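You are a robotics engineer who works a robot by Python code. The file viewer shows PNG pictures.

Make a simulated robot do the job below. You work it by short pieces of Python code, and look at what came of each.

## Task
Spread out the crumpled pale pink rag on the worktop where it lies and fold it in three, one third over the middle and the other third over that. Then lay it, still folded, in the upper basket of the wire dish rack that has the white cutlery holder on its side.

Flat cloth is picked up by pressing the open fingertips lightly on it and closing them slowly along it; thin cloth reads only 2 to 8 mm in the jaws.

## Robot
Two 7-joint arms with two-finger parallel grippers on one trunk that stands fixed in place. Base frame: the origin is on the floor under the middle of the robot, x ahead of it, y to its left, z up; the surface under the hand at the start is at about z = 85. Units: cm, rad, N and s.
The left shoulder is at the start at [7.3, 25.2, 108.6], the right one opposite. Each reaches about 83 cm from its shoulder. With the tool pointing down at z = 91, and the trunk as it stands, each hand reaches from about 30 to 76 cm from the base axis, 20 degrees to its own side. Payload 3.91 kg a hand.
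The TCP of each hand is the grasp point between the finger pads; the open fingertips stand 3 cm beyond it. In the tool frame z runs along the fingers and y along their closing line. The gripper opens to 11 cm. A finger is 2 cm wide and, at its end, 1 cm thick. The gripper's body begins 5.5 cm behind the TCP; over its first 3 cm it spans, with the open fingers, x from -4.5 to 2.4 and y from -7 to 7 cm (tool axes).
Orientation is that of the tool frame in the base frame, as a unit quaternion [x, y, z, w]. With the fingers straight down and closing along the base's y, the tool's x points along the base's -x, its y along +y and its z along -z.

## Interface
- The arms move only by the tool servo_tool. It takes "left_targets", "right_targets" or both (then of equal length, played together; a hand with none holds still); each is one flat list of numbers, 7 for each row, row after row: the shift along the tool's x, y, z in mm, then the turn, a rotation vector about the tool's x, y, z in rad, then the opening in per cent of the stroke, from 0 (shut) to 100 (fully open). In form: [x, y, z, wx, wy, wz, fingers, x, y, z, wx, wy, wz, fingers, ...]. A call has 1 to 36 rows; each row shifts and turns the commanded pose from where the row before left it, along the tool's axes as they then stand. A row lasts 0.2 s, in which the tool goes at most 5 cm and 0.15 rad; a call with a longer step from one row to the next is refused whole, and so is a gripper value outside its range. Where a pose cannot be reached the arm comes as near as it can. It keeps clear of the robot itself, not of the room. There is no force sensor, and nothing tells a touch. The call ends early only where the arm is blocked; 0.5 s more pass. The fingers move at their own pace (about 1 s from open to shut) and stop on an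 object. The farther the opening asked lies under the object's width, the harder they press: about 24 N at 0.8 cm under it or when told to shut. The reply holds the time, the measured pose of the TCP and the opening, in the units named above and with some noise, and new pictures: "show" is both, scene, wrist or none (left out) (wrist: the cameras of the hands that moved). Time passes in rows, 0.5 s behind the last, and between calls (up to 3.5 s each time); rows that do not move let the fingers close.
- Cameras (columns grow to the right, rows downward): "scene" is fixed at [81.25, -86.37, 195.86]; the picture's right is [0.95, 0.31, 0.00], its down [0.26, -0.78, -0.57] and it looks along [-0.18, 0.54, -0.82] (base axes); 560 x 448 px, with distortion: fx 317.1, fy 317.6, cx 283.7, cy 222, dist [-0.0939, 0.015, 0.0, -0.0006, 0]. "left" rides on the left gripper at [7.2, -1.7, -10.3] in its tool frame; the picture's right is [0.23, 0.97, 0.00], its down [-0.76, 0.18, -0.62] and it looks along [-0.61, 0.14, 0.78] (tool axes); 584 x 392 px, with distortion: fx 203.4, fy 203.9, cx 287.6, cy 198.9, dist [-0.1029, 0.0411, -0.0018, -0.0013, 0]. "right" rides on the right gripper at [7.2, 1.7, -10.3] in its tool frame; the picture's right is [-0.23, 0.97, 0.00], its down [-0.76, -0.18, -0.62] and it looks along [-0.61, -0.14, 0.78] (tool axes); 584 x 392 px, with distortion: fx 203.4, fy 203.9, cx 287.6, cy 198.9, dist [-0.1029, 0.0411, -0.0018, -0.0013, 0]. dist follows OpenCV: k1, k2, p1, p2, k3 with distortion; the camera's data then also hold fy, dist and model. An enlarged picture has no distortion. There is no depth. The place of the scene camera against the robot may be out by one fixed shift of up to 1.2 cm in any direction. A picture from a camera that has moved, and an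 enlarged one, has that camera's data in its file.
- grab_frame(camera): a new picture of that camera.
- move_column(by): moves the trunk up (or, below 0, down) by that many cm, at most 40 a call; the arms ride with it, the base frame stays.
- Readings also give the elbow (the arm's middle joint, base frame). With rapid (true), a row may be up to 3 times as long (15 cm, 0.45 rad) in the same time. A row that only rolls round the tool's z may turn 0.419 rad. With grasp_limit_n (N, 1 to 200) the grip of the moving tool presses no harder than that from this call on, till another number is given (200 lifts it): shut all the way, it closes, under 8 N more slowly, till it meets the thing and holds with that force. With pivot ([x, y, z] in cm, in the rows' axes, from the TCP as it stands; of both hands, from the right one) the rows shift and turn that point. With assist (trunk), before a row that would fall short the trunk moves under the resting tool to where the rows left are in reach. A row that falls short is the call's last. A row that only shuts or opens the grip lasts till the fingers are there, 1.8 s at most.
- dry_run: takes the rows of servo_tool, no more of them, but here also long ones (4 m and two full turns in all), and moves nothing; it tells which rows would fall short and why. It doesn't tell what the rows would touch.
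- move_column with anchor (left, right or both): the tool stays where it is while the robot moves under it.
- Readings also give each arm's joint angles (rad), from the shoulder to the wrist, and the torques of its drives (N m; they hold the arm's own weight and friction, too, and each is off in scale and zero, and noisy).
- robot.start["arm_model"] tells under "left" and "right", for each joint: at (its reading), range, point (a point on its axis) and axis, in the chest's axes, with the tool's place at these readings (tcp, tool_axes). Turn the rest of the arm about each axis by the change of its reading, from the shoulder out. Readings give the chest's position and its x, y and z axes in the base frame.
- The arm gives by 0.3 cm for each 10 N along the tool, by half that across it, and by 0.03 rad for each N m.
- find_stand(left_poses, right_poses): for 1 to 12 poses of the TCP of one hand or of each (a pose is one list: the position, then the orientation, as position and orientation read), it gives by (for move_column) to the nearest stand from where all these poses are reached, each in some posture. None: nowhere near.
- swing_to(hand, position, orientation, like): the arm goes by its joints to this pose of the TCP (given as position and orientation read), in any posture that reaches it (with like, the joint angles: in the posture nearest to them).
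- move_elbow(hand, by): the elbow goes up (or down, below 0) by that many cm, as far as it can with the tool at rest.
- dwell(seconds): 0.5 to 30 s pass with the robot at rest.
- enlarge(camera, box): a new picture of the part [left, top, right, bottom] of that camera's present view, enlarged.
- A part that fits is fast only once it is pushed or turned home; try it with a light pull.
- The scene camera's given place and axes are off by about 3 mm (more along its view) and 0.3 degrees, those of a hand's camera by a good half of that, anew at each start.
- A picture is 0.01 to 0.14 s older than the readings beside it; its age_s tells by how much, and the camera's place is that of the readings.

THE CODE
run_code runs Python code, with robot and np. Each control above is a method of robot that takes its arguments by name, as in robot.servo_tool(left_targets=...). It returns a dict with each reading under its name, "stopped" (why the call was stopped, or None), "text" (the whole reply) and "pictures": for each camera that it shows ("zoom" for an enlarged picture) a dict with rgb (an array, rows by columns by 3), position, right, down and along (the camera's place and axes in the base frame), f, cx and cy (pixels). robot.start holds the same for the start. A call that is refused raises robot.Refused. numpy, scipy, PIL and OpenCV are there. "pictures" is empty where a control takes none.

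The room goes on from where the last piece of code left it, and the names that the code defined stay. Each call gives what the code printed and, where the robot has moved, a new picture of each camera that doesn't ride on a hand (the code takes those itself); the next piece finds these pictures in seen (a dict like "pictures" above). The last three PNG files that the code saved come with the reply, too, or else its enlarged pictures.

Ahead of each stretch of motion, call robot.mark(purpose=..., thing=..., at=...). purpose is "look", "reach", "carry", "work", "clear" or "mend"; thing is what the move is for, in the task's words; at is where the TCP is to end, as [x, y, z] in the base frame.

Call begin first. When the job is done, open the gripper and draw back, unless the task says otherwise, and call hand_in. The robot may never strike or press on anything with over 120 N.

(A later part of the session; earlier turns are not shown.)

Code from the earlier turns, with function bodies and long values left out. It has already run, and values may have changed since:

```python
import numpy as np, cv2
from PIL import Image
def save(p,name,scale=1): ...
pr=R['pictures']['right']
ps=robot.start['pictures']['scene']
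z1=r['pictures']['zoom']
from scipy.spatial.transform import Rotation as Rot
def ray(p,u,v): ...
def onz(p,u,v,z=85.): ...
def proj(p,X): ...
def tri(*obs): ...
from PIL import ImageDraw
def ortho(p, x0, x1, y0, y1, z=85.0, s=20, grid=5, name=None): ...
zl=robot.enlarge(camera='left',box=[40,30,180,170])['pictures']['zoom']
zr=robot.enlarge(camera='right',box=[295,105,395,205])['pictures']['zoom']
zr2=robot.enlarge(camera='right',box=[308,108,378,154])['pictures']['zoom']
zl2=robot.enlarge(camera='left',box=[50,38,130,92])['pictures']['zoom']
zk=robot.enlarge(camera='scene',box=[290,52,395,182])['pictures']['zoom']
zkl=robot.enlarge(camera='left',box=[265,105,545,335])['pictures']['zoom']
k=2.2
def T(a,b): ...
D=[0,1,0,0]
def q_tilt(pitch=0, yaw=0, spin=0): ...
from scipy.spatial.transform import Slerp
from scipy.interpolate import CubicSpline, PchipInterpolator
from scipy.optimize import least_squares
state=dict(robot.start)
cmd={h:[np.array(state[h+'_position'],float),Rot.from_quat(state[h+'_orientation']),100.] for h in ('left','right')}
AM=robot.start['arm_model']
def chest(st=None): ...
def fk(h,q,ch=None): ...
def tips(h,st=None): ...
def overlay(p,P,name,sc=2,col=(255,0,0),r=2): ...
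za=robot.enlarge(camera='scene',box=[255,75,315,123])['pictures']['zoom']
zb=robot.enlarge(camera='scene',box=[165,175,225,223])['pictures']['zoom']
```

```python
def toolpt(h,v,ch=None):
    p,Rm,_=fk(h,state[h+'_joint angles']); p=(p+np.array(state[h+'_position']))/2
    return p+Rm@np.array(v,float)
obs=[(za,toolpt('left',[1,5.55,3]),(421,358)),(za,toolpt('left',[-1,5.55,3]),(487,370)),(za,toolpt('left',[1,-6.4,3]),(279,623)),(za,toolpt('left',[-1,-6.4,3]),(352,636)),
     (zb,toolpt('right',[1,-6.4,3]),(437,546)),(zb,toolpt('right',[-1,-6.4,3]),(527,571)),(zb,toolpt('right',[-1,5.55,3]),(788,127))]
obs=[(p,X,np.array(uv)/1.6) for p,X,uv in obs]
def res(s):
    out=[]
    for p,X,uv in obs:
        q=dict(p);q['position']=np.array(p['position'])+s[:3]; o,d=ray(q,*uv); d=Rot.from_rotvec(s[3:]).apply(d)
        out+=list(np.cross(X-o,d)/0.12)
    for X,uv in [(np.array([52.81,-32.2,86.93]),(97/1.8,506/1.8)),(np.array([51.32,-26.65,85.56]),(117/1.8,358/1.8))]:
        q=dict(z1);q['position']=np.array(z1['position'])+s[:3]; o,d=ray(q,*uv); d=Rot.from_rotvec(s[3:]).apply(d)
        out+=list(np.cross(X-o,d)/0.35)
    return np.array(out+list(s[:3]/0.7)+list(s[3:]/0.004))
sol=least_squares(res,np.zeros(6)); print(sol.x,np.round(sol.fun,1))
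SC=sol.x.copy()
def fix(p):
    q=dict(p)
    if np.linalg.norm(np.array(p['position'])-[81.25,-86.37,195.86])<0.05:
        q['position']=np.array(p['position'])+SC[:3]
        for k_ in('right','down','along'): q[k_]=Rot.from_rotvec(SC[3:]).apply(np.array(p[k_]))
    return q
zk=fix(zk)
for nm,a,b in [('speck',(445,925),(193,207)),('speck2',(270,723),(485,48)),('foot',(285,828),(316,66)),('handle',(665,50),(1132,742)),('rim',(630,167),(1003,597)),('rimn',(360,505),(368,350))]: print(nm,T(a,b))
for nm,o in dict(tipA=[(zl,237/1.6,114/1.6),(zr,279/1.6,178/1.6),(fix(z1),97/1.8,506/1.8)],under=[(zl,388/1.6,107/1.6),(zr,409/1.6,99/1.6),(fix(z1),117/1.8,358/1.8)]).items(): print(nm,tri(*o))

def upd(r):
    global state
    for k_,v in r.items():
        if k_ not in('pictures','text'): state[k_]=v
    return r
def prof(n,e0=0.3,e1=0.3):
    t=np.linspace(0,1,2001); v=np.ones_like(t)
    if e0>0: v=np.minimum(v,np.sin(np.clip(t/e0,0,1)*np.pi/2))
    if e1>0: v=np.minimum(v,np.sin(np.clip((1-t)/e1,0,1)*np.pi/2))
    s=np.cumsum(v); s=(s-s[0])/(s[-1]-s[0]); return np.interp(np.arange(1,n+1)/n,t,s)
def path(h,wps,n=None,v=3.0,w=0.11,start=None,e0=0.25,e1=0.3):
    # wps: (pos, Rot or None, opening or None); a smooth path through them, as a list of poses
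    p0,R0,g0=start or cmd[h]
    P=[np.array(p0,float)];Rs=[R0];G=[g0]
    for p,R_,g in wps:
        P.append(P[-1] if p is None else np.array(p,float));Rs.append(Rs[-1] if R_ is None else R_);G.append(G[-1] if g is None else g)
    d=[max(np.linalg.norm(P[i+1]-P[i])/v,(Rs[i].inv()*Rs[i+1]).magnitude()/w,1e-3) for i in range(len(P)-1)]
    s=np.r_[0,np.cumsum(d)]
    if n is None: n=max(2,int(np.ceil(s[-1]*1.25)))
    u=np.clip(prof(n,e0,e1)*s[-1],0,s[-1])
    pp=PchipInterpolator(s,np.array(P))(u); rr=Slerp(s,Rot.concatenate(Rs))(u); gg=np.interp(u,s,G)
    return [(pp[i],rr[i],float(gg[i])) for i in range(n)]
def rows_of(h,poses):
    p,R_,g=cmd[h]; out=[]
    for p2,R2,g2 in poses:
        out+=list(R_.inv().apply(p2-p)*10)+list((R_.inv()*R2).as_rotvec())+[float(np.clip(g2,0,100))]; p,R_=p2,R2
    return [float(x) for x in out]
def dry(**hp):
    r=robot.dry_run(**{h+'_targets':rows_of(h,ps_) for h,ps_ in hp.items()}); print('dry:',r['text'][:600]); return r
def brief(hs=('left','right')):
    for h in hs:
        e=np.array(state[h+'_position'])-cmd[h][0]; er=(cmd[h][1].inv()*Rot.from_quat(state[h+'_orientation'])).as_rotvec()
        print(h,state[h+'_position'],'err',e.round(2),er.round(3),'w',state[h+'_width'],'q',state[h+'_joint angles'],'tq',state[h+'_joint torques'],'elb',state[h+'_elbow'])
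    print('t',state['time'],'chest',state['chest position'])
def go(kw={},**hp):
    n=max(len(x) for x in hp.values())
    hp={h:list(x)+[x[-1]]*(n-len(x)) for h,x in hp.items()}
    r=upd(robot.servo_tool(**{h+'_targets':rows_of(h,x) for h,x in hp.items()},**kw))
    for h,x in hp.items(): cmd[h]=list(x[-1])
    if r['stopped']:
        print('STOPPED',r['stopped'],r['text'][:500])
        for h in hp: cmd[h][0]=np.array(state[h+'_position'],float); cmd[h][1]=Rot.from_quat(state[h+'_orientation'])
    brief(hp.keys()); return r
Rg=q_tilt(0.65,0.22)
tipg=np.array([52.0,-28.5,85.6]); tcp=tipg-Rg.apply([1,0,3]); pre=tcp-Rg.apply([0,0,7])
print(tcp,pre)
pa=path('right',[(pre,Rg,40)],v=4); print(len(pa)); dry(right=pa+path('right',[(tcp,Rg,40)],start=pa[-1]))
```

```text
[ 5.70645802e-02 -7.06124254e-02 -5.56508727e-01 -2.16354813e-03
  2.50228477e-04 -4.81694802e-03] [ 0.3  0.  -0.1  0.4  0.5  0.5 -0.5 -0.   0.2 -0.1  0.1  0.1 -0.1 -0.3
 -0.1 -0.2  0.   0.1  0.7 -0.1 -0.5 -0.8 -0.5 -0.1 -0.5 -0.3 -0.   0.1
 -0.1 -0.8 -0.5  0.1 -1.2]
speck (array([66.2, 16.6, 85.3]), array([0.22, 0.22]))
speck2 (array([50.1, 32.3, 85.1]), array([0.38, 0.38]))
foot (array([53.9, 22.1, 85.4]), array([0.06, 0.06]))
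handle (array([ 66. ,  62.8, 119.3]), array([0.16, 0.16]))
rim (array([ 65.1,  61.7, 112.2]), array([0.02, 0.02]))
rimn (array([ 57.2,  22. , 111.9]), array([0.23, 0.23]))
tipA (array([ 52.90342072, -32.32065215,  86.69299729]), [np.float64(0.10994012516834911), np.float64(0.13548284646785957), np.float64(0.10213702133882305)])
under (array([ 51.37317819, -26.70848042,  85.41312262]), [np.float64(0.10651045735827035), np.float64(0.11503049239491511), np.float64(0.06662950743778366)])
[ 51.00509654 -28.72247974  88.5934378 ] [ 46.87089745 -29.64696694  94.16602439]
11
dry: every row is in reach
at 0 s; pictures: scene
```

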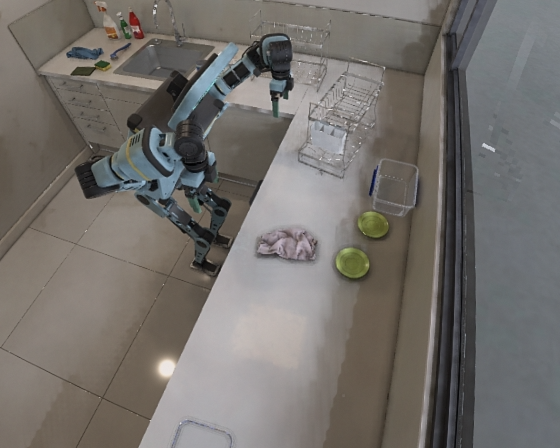

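```python
robot.mark(purpose='reach',thing='pale pink rag',at=[float(x) for x in tcp])
r=upd(robot.move_column(by=-10)); print(r['text'])
for h in cmd: cmd[h][0]=np.array(state[h+'_position'],float); cmd[h][1]=Rot.from_quat(state[h+'_orientation'])
pa=path('right',[(pre,Rg,40)],v=3.5)
d=dry(right=pa)
if 'every row' in d['text']:
    r=go(dict(show='wrist'),right=pa)
    pr2=r['pictures']['right']; save(pr2,'r.png',1.8)
```

```text
time: 1.8
left_position: [48.12, 12.92, 114.03]
left_orientation: [0.0, 1.0, 0.0, 0.002]
left_width: 11.02
left_joint angles: [2.847, 0.426, -1.464, 1.386, -1.018, 2.009, -2.023]
left_joint torques: [14.66, -0.74, 6.04, -2.86, 0.06, -0.23, 0.0]
left_elbow: [33.95, 36.39, 118.6]
right_position: [41.12, -36.65, 115.53]
right_orientation: [0.0, 1.0, -0.001, 0.002]
right_width: 11.0
right_joint angles: [0.422, 2.285, 0.775, 1.592, -0.808, 1.932, -2.613]
right_joint torques: [9.21, 8.19, 5.4, -4.21, -0.15, -0.08, 0.01]
right_elbow: [15.77, -49.4, 121.59]
trunk travel left (down, up): [-25.0, 26.4]
chest position: [7.39, 0.02, 100.36]
chest axes: [[0.8075, 0.0, -0.5898], [0.0, 1.0, 0.0], [0.5898, 0.0, 0.8075]]
dry: every row is in reach
right [46.84, -29.78, 94.03] err [-0.03 -0.13 -0.14] [-0.004  0.     0.001] w 4.34 q [0.274, 1.923, 0.611, 2.381, -1.667, 1.031, -2.248] tq [8.76, 8.89, 7.01, -3.22, -0.44, -0.48, -0.07] elb [15.79, -55.95, 110.82]
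t 4.0 chest [7.44, 0.02, 100.34]
at 4 s; pictures: scene, r.png
```

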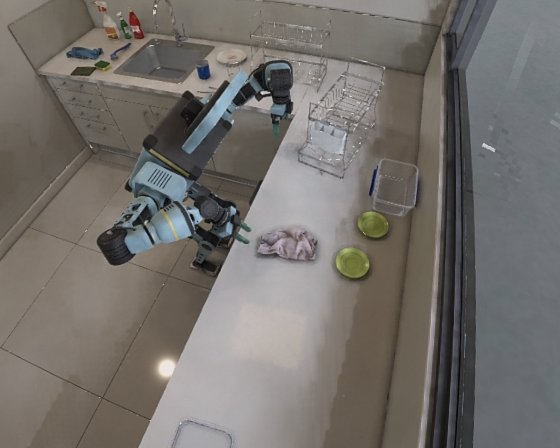

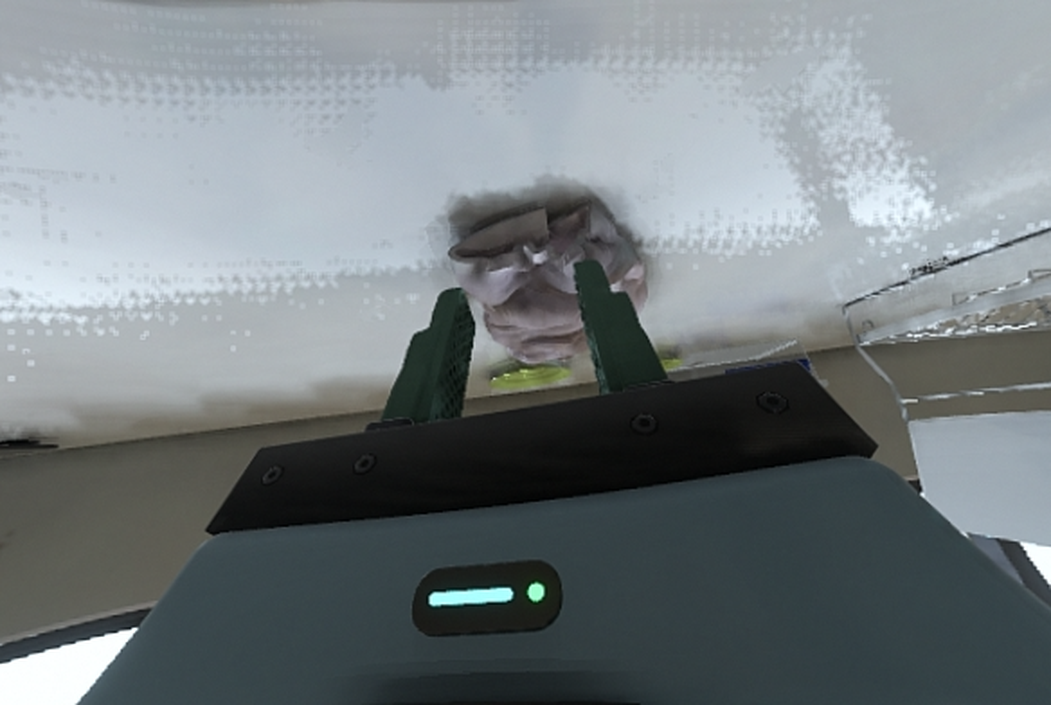

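```python
zr3=robot.enlarge(camera='right',box=[238,95,368,182])['pictures']['zoom']
im=Image.fromarray(zr3['rgb']).resize((1168,784),Image.LANCZOS); im.save('zr3.png')
a=np.array(im).astype(float); a=np.clip((a/255)**0.7*1.3,0,1)*255; Image.fromarray(a.astype('uint8')).save('zr3b.png')
zs=fix(robot.enlarge(camera='scene',box=[225,210,295,266])['pictures']['zoom'])
overlay(zs,tips('right'),'a.png',1.6)
print(zr3['rgb'].shape)
```

```text
(391, 584, 3)
at 4 s; pictures: zr3.png, zr3b.png, a.png
```

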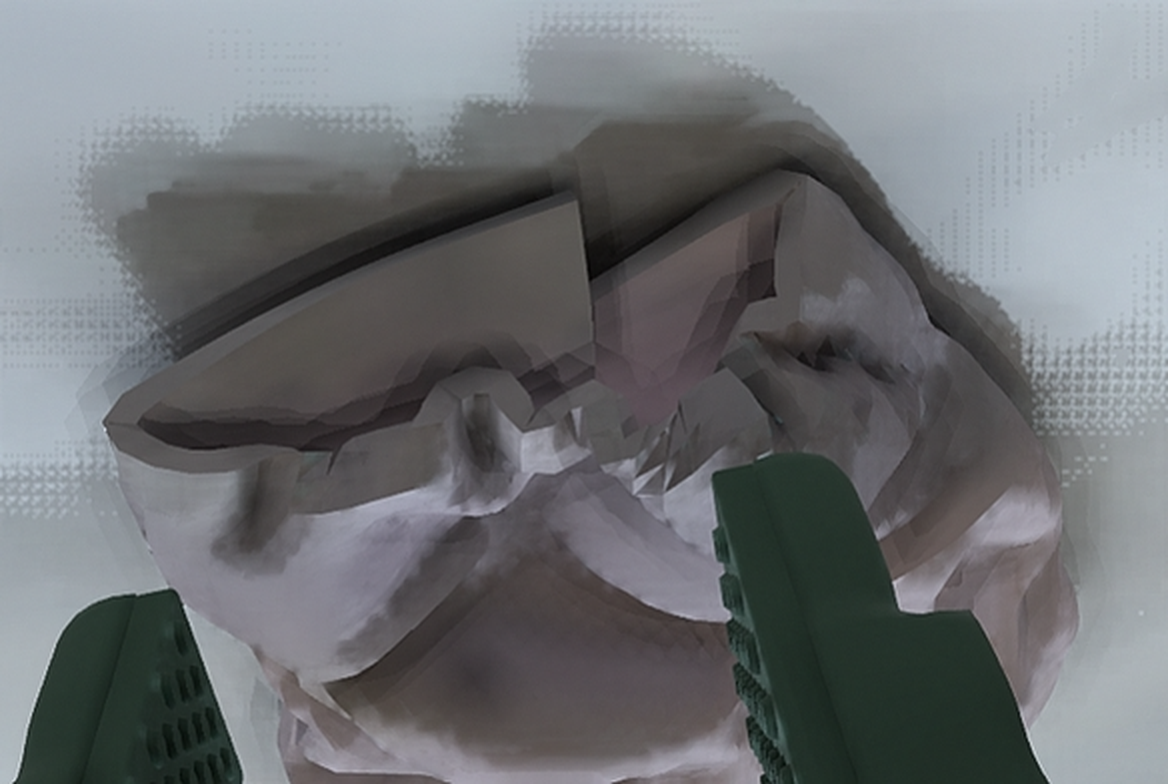

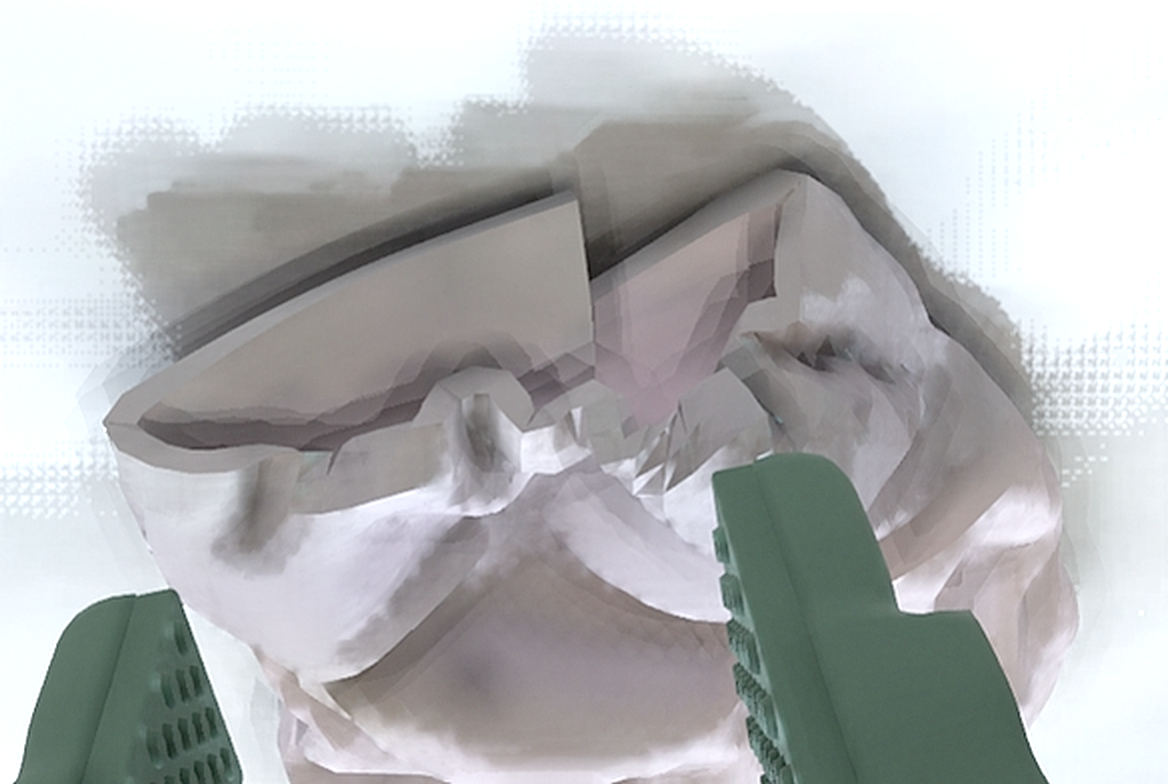

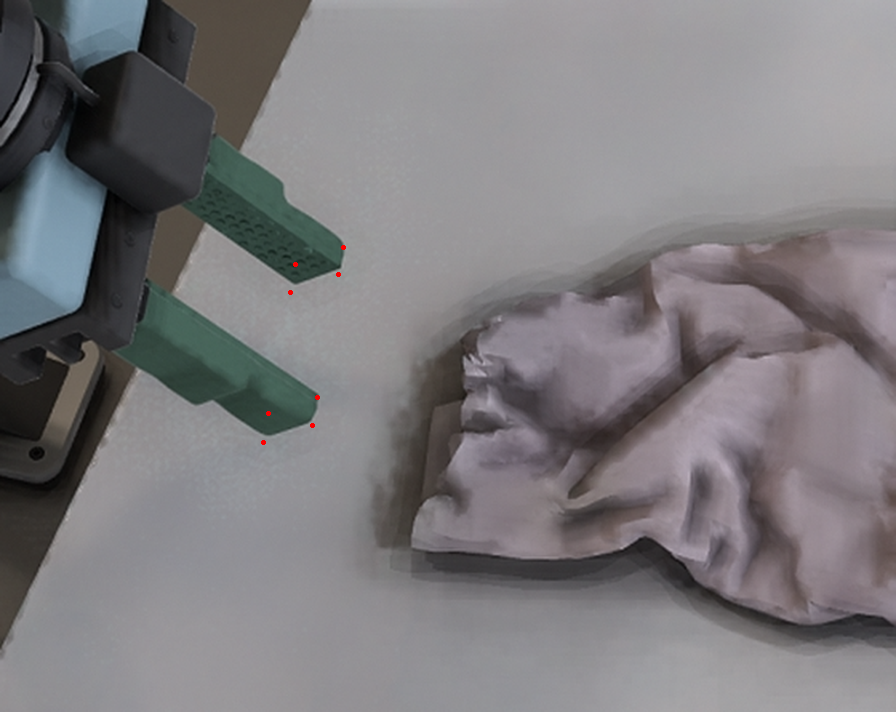

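```python
z1f=fix(z1)
for nm,o in dict(C1=[(zr3,577/2,203/2),(zr2,427/1.8,187/1.8),(zl2,566/1.8,207/1.8),(z1f,117/1.8,358/1.8)],
 A=[(zr3,104/2,425/2),(zr2,117/1.8,371/1.8),(zl2,130/1.8,219/1.8),(z1f,97/1.8,506/1.8)],
 B=[(zr3,805/2,177/2),(zr2,585/1.8,146/1.8),(zl2,744/1.8,248/1.8)],
 valley=[(zr3,478/2,395/2),(zr2,375/1.8,320/1.8),(zl2,425/1.8,300/1.8)],
 valley2=[(zr3,280/2,458/2),(zr2,228/1.8,374/1.8),(zl2,228/1.8,268/1.8)]).items():
    X,e=tri(*o);print(nm,X.round(2),np.round(e,2))
print(onz(zr3,590/2,280/2,85.2),onz(zr3,300/2,295/2,85.6),onz(zr3,595/2,375/2,85.5))
```

```text
C1 [ 51.41 -26.73  85.44] [0.06 0.14 0.1  0.06]
A [ 52.88 -32.32  86.7 ] [0.01 0.16 0.14 0.12]
B [ 51.34 -24.11  85.47] [0.1  0.12 0.1 ]
valley [ 52.83 -27.99  86.99] [0.13 0.16 0.1 ]
valley2 [ 52.98 -30.44  87.43] [0.14 0.13 0.11]
[ 53.20768837 -26.3805266   85.2       ] [ 52.37432927 -29.91665031  85.6       ] [ 54.79859773 -26.1722756   85.5       ]
at 4 s; pictures: none, as the robot has not moved
```

```python
print(pr2['position'],zr3['position'], fk('right',state['right_joint angles'])[0])
Rg=q_tilt(0.0,0.2)
tcp=np.array([52.1,-28.78,88.38])
robot.mark(purpose='reach',thing='pale pink rag',at=[float(x) for x in tcp])
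pa=path('right',[(tcp+[-1.6,-0.3,2.6],q_tilt(0.08,0.2),30),(tcp+[-0.2,-0.04,0.7],Rg,30),(tcp,Rg,30)],n=11,e1=0.45)
d=dry(right=pa)
if 'every row' in d['text']:
    r=go(right=pa)
    print(fk('right',state['right_joint angles'])[0])
    zr4=robot.enlarge(camera='right',box=[220,100,370,200])['pictures']['zoom']; save(zr4,'r.png',1.8)
    zs=fix(robot.enlarge(camera='scene',box=[235,215,295,263])['pictures']['zoom']); save(zs,'a.png',1.6)
```

```text
[ 34.91 -30.69  97.96] [ 34.91 -30.69  97.96] [ 46.95993329 -29.65316045  93.96096526]
dry: every row is in reach
right [52.0, -28.79, 88.35] err [-0.1  -0.01 -0.03] [-0.002 -0.    -0.   ] w 3.24 q [-0.178, 2.356, 0.775, 1.822, -1.103, 1.276, -2.588] tq [15.99, 4.16, 6.75, -3.15, -0.13, 0.0, -0.03] elb [28.72, -46.77, 114.97]
t 6.6 chest [7.43, 0.03, 100.35]
[ 52.11611852 -28.75489894  88.20993277]
at 7 s; pictures: scene, r.png, a.png
```

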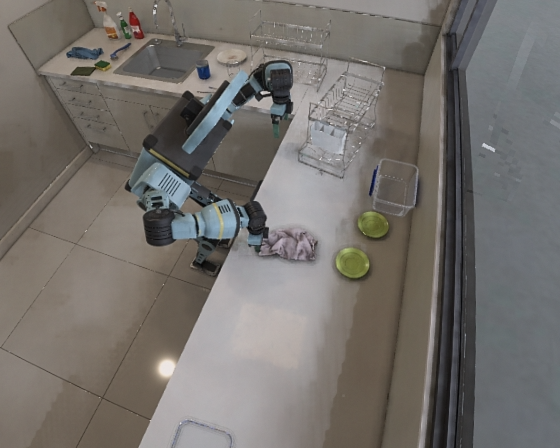

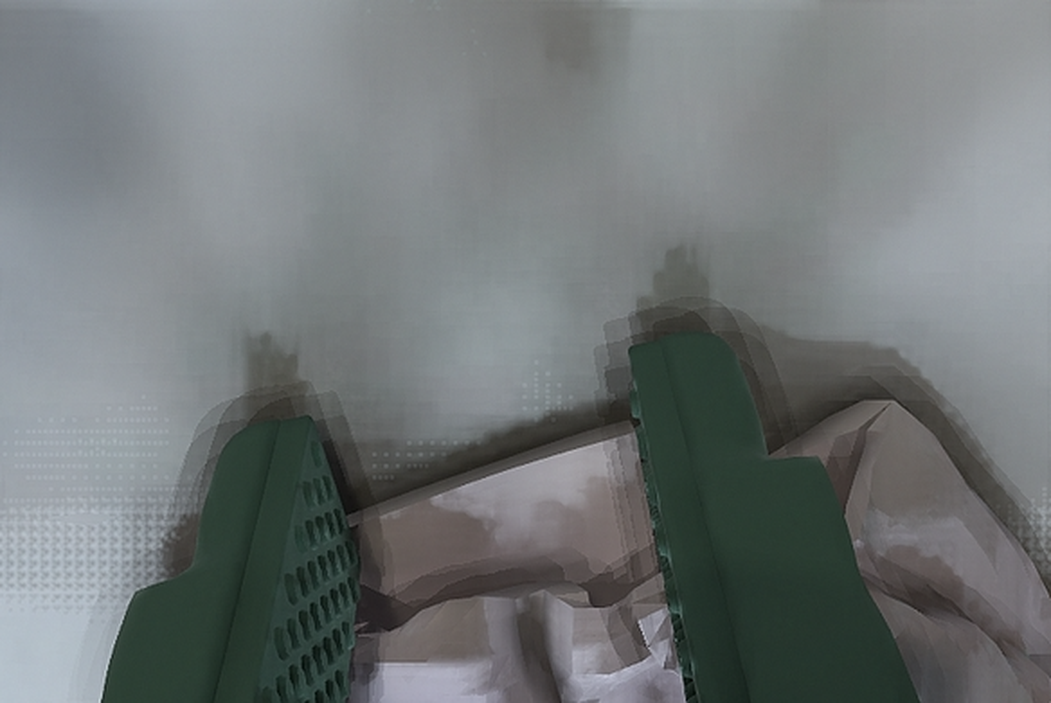

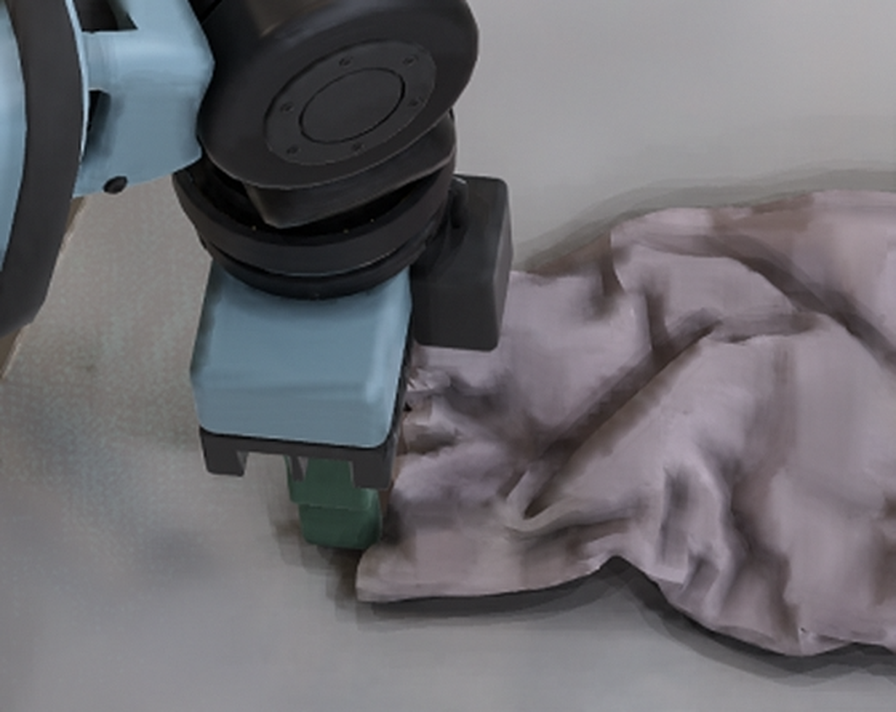

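```python
Rm=Rot.from_quat(state['right_orientation']);p0=np.array(state['right_position'])
for uv in [(352,522),(490,472),(632,430),(312,418),(360,570),(632,347),(893,401)]:
    X=onz(zr4,uv[0]/1.8,uv[1]/1.8,85.4); print(uv,X.round(2),Rm.inv().apply(X-p0).round(2))
def axes(h,q,ch=None):
    m=AM[h]; c,Rc=ch or chest(); Rm=np.eye(3); A=[]
    for i in range(7):
        a=np.array(m['axis'][i]); a=a/np.linalg.norm(a); A.append(Rc@Rm@a)
        Rm=Rm@Rot.from_rotvec(a*(q[i]-m['at'][i])).as_matrix()
    return np.array(A)
def regress(h,q,ch=None):
    p,Rm,pts=fk(h,q,ch); A=axes(h,q,ch)
    def J(X,n): return np.array([np.cross(A[i],(X-pts[i])/100)[2]*9.81 if i<n else 0 for i in range(7)])
    return np.stack([J(pts[3],3),J(pts[5],5),J(p,7)],1)
ch0=(np.array(robot.start['chest position']),np.array(robot.start['chest axes']).T)
TQ={'right':[(robot.start['right_joint angles'],ch0,robot.start['right_joint torques']),([0.422,2.285,0.775,1.592,-0.808,1.932,-2.613],chest(),[9.21,8.19,5.4,-4.21,-0.15,-0.08,0.01]),([0.274,1.923,0.611,2.381,-1.667,1.031,-2.248],chest(),[8.76,8.89,7.01,-3.22,-0.44,-0.48,-0.07])],
'left':[(robot.start['left_joint angles'],ch0,robot.start['left_joint torques']),([2.847,0.426,-1.464,1.386,-1.018,2.009,-2.023],chest(),[14.66,-0.74,6.04,-2.86,0.06,-0.23,0.0])]}
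Aa=np.vstack([regress(h,q,c) for h in TQ for q,c,t in TQ[h]]); bb=np.concatenate([t for h in TQ for q,c,t in TQ[h]])
mass=np.linalg.lstsq(Aa,bb,rcond=None)[0]; print(mass,(bb-Aa@mass).reshape(-1,7).round(2))
def fz(h):
    Gm=regress(h,state[h+'_joint angles']); e=np.array(state[h+'_joint torques'])-Gm@mass; j=Gm[:,2]/9.81
    return round(float(-(j@e)/(j@j)),1),e.round(2)
print(fz('right'))
```

```text
(352, 522) [ 52.71 -30.07  85.4 ] [-0.44 -1.4   2.95]
(490, 472) [ 52.13 -28.53  85.4 ] [-0.18  0.23  2.95]
(632, 430) [ 51.67 -27.01  85.4 ] [-0.03  1.81  2.95]
(312, 418) [ 51.42 -30.39  85.4 ] [ 0.89 -1.46  2.95]
(360, 570) [ 53.35 -30.03  85.4 ] [-1.07 -1.49  2.95]
(632, 347) [ 50.73 -27.05  85.4 ] [0.9  1.95 2.95]
(893, 401) [ 51.42 -24.29  85.4 ] [-0.32  4.52  2.96]
[2.66387066 1.50991788 0.78250959] [[ 0.86  0.11  0.17 -0.   -0.01  0.02 -0.06]
 [ 0.15 -0.4  -0.25  0.03 -0.15 -0.08  0.01]
 [ 0.09  0.09  0.   -0.24  0.14  0.07 -0.07]
 [ 0.15 -0.91  0.1  -0.18 -0.01 -0.17 -0.06]
 [-0.68 -0.66 -0.21  0.15  0.06 -0.22  0.  ]]
(-1.4, array([ 1.18, -0.37, -0.36,  0.01, -0.14, -0.  , -0.03]))
at 7 s; pictures: none, as the robot has not moved
```

```python
tcp=np.array([52.28,-28.74,88.16])
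robot.mark(purpose='reach',thing='pale pink rag',at=[float(x) for x in tcp])
r=go(right=[(tcp,Rg,30)])
print(fk('right',state['right_joint angles'])[0],fz('right'))
```

```text
right [52.22, -28.73, 88.19] err [-0.06  0.01  0.03] [-0.002 -0.    -0.   ] w 3.24 q [-0.182, 2.36, 0.777, 1.815, -1.101, 1.274, -2.59] tq [14.54, 4.88, 6.57, -3.18, -0.07, -0.13, -0.05] elb [28.64, -47.24, 114.74]
t 7.1 chest [7.41, 0.03, 100.35]
[ 52.29024455 -28.67720511  88.21314481] (1.0, array([-0.34,  0.39, -0.54, -0.01, -0.08, -0.13, -0.05]))
at 7 s; pictures: scene
```

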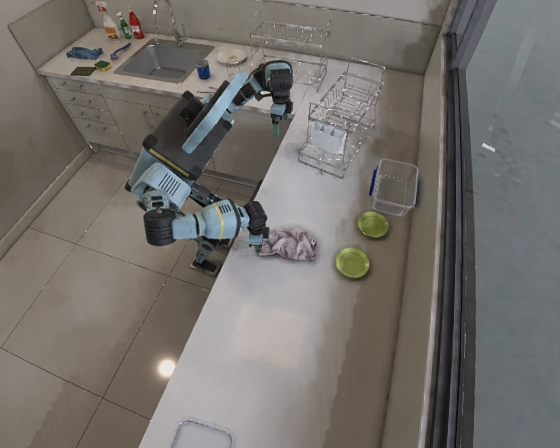

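```python
tcp=np.array([52.28,-28.74,88.06])
robot.mark(purpose='work',thing='pale pink rag',at=[float(x) for x in tcp])
r=go(right=[(tcp,Rg,g) for g in (26,22,18,14,10,6,2,0)])
print(fk('right',state['right_joint angles'])[0],fz('right'))
zr4=robot.enlarge(camera='right',box=[220,100,370,200])['pictures']['zoom']; save(zr4,'r.png',1.8)
zs=fix(robot.enlarge(camera='scene',box=[235,215,295,263])['pictures']['zoom']); save(zs,'a.png',1.6)
```

```text
right [52.27, -28.72, 88.16] err [-0.01  0.02  0.1 ] [-0.002 -0.002 -0.002] w 0.36 q [-0.182, 2.361, 0.775, 1.815, -1.105, 1.272, -2.592] tq [13.4, 5.13, 5.76, -2.25, 0.1, -0.14, -0.04] elb [28.49, -47.35, 115.02]
t 10.3 chest [7.4, 0.03, 100.35]
[ 52.34124234 -28.73411515  88.15819129] (4.0, array([-1.49,  0.64, -1.35,  0.92,  0.1 , -0.14, -0.04]))
at 10 s; pictures: scene, r.png, a.png
```

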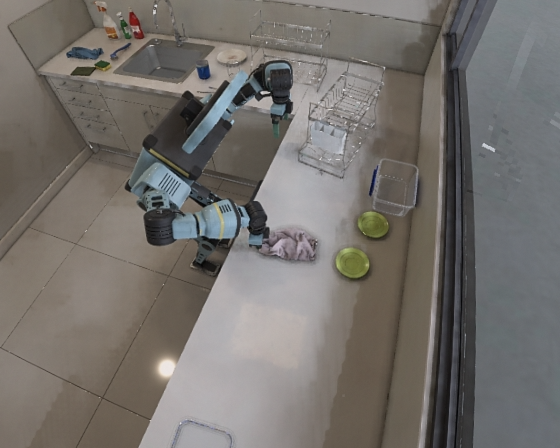

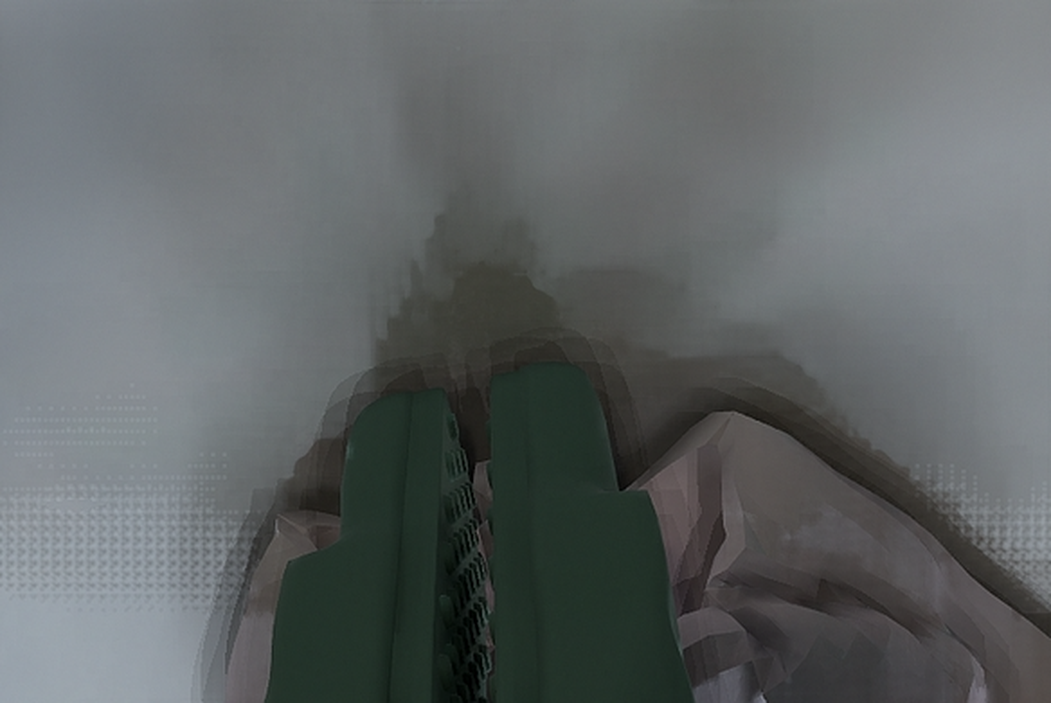

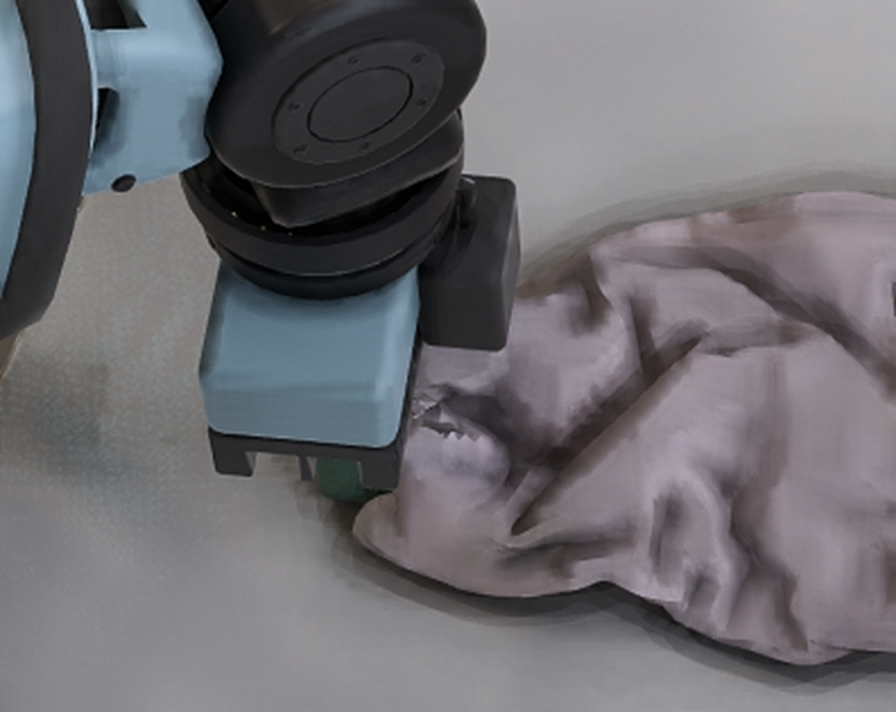

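```python
P1=np.array([51.0,-28.5,100.])
robot.mark(purpose='work',thing='pale pink rag',at=[float(x) for x in P1])
pa=path('right',[(tcp+[-0.7,0,3],Rg,0),(P1,q_tilt(0.3,0.2),0)],n=8)
r=go(right=pa)
def look(sbox=[225,170,335,280],rbox=None,lbox=None,sc=1.6):
    global zs,zR,zL
    zs=fix(robot.enlarge(camera='scene',box=sbox)['pictures']['zoom']); save(zs,'s.png',sc)
    if rbox is not None:
        zR=robot.enlarge(camera='right',box=rbox)['pictures']['zoom'] if rbox else robot.grab_frame(camera='right')['pictures']['right']; save(zR,'r.png',sc)
    if lbox is not None:
        zL=robot.enlarge(camera='left',box=lbox)['pictures']['zoom'] if lbox else robot.grab_frame(camera='left')['pictures']['left']; save(zL,'l.png',sc)
look([225,185,335,273],[180,40,420,230],[0,40,200,200])
```

```text
right [51.0, -28.47, 99.9] err [ 0.    0.03 -0.1 ] [-0.     0.005  0.002] w 0.36 q [0.096, 2.246, 0.84, 1.929, -1.143, 1.285, -2.522] tq [12.93, 6.88, 7.62, -4.51, -0.15, -0.24, 0.05] elb [22.37, -49.82, 117.59]
t 12.2 chest [7.43, 0.01, 100.34]
at 13 s; pictures: scene, s.png, r.png, l.png
```

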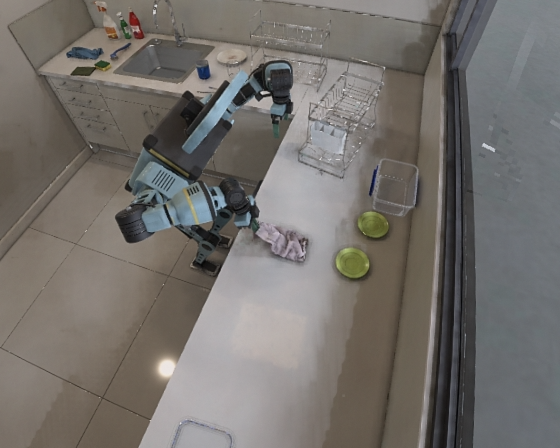

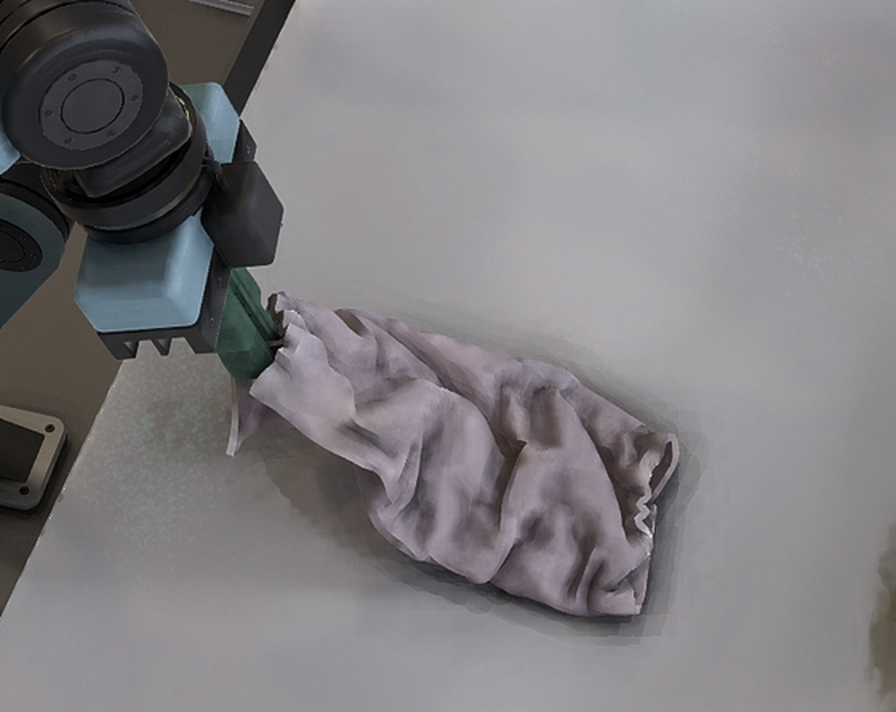

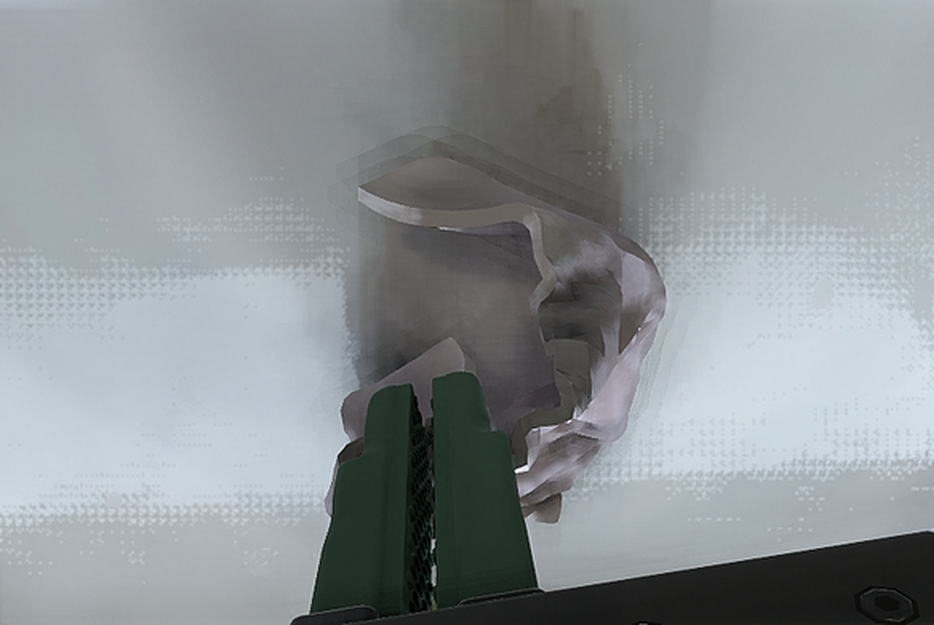

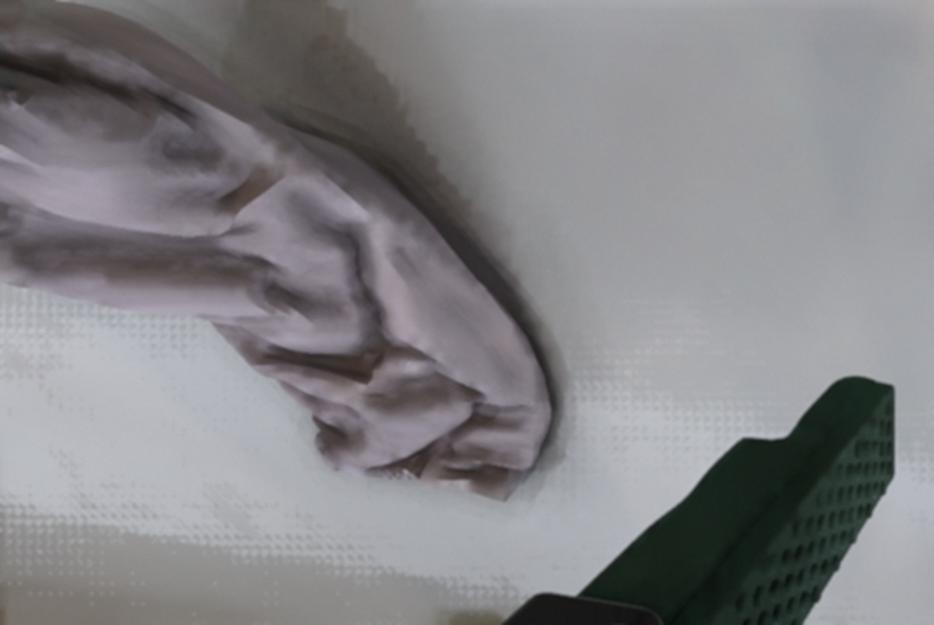

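```python
P2=np.array([52.0,-19,122.])
robot.mark(purpose='work',thing='pale pink rag',at=[float(x) for x in P2])
pa=path('right',[(P2,q_tilt(0.8,0.25),0)],n=11)
d=dry(right=pa)
if 'every row' in d['text']:
    r=go(right=pa)
    look([205,135,335,265],[],[])
```

```text
dry: every row is in reach
right [51.98, -19.09, 121.82] err [-0.02 -0.09 -0.18] [-0.002  0.     0.003] w 0.36 q [0.291, 2.461, 1.073, 1.696, -1.127, 1.201, -2.459] tq [11.03, 4.62, 5.54, -6.48, -0.46, -0.53, -0.06] elb [19.49, -44.21, 124.36]
t 15.8 chest [7.44, 0.02, 100.32]
at 18 s; pictures: scene, s.png, r.png, l.png
```

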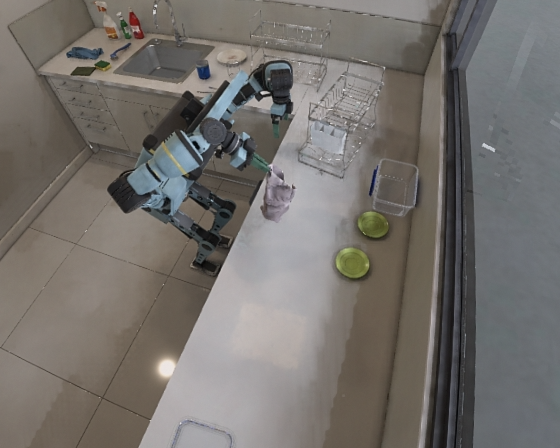

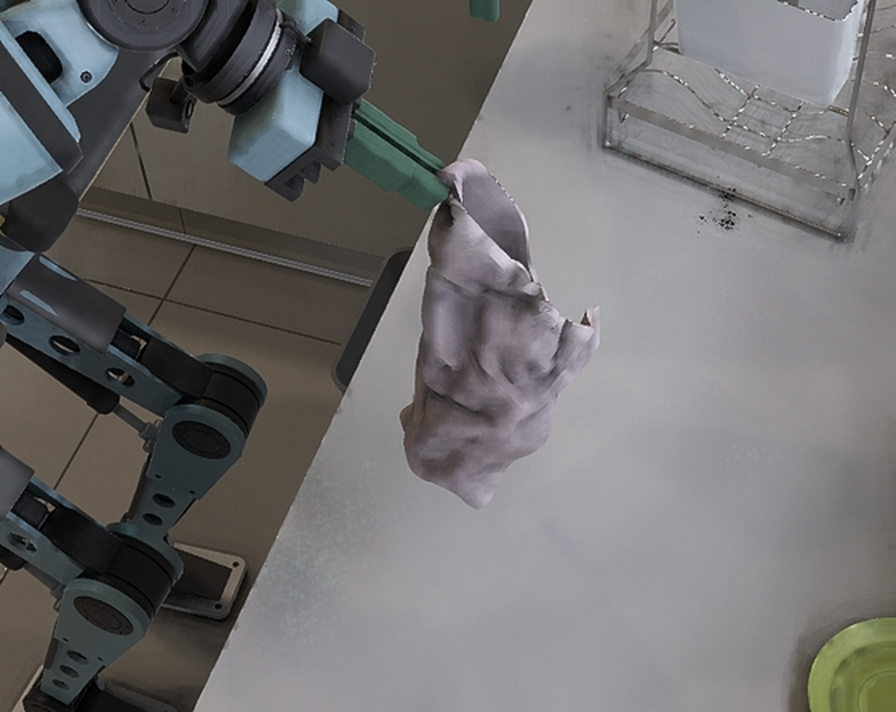

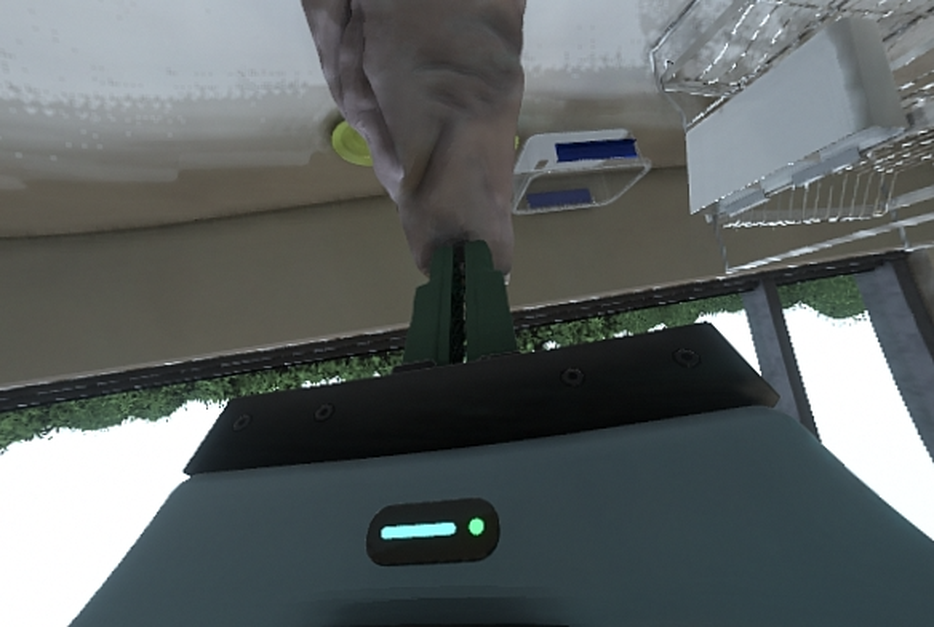

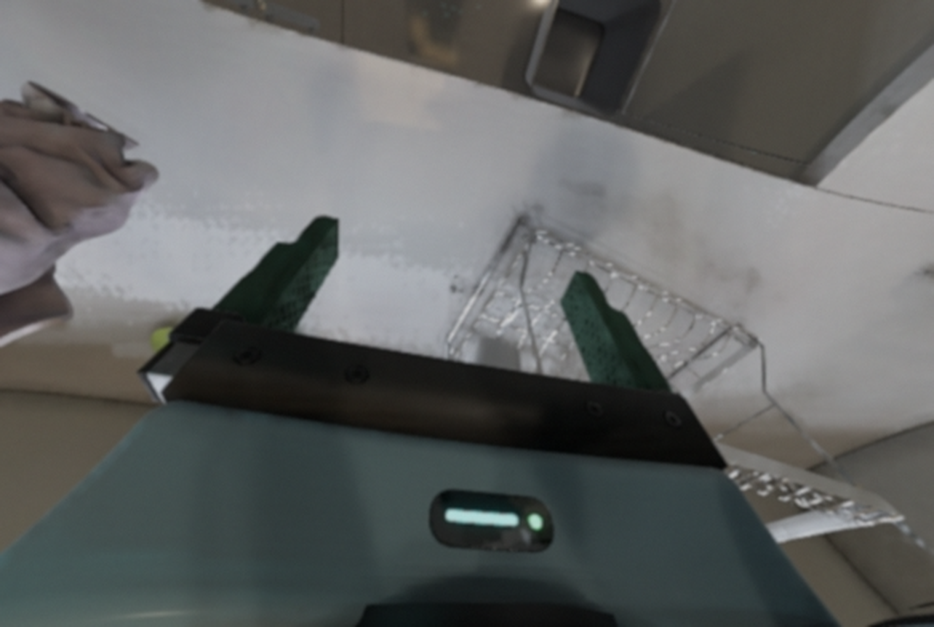

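```python
look([245,155,315,230],[170,0,400,190],[0,35,130,235],sc=1.9)
```

```text
at 24 s; pictures: s.png, r.png, l.png
```

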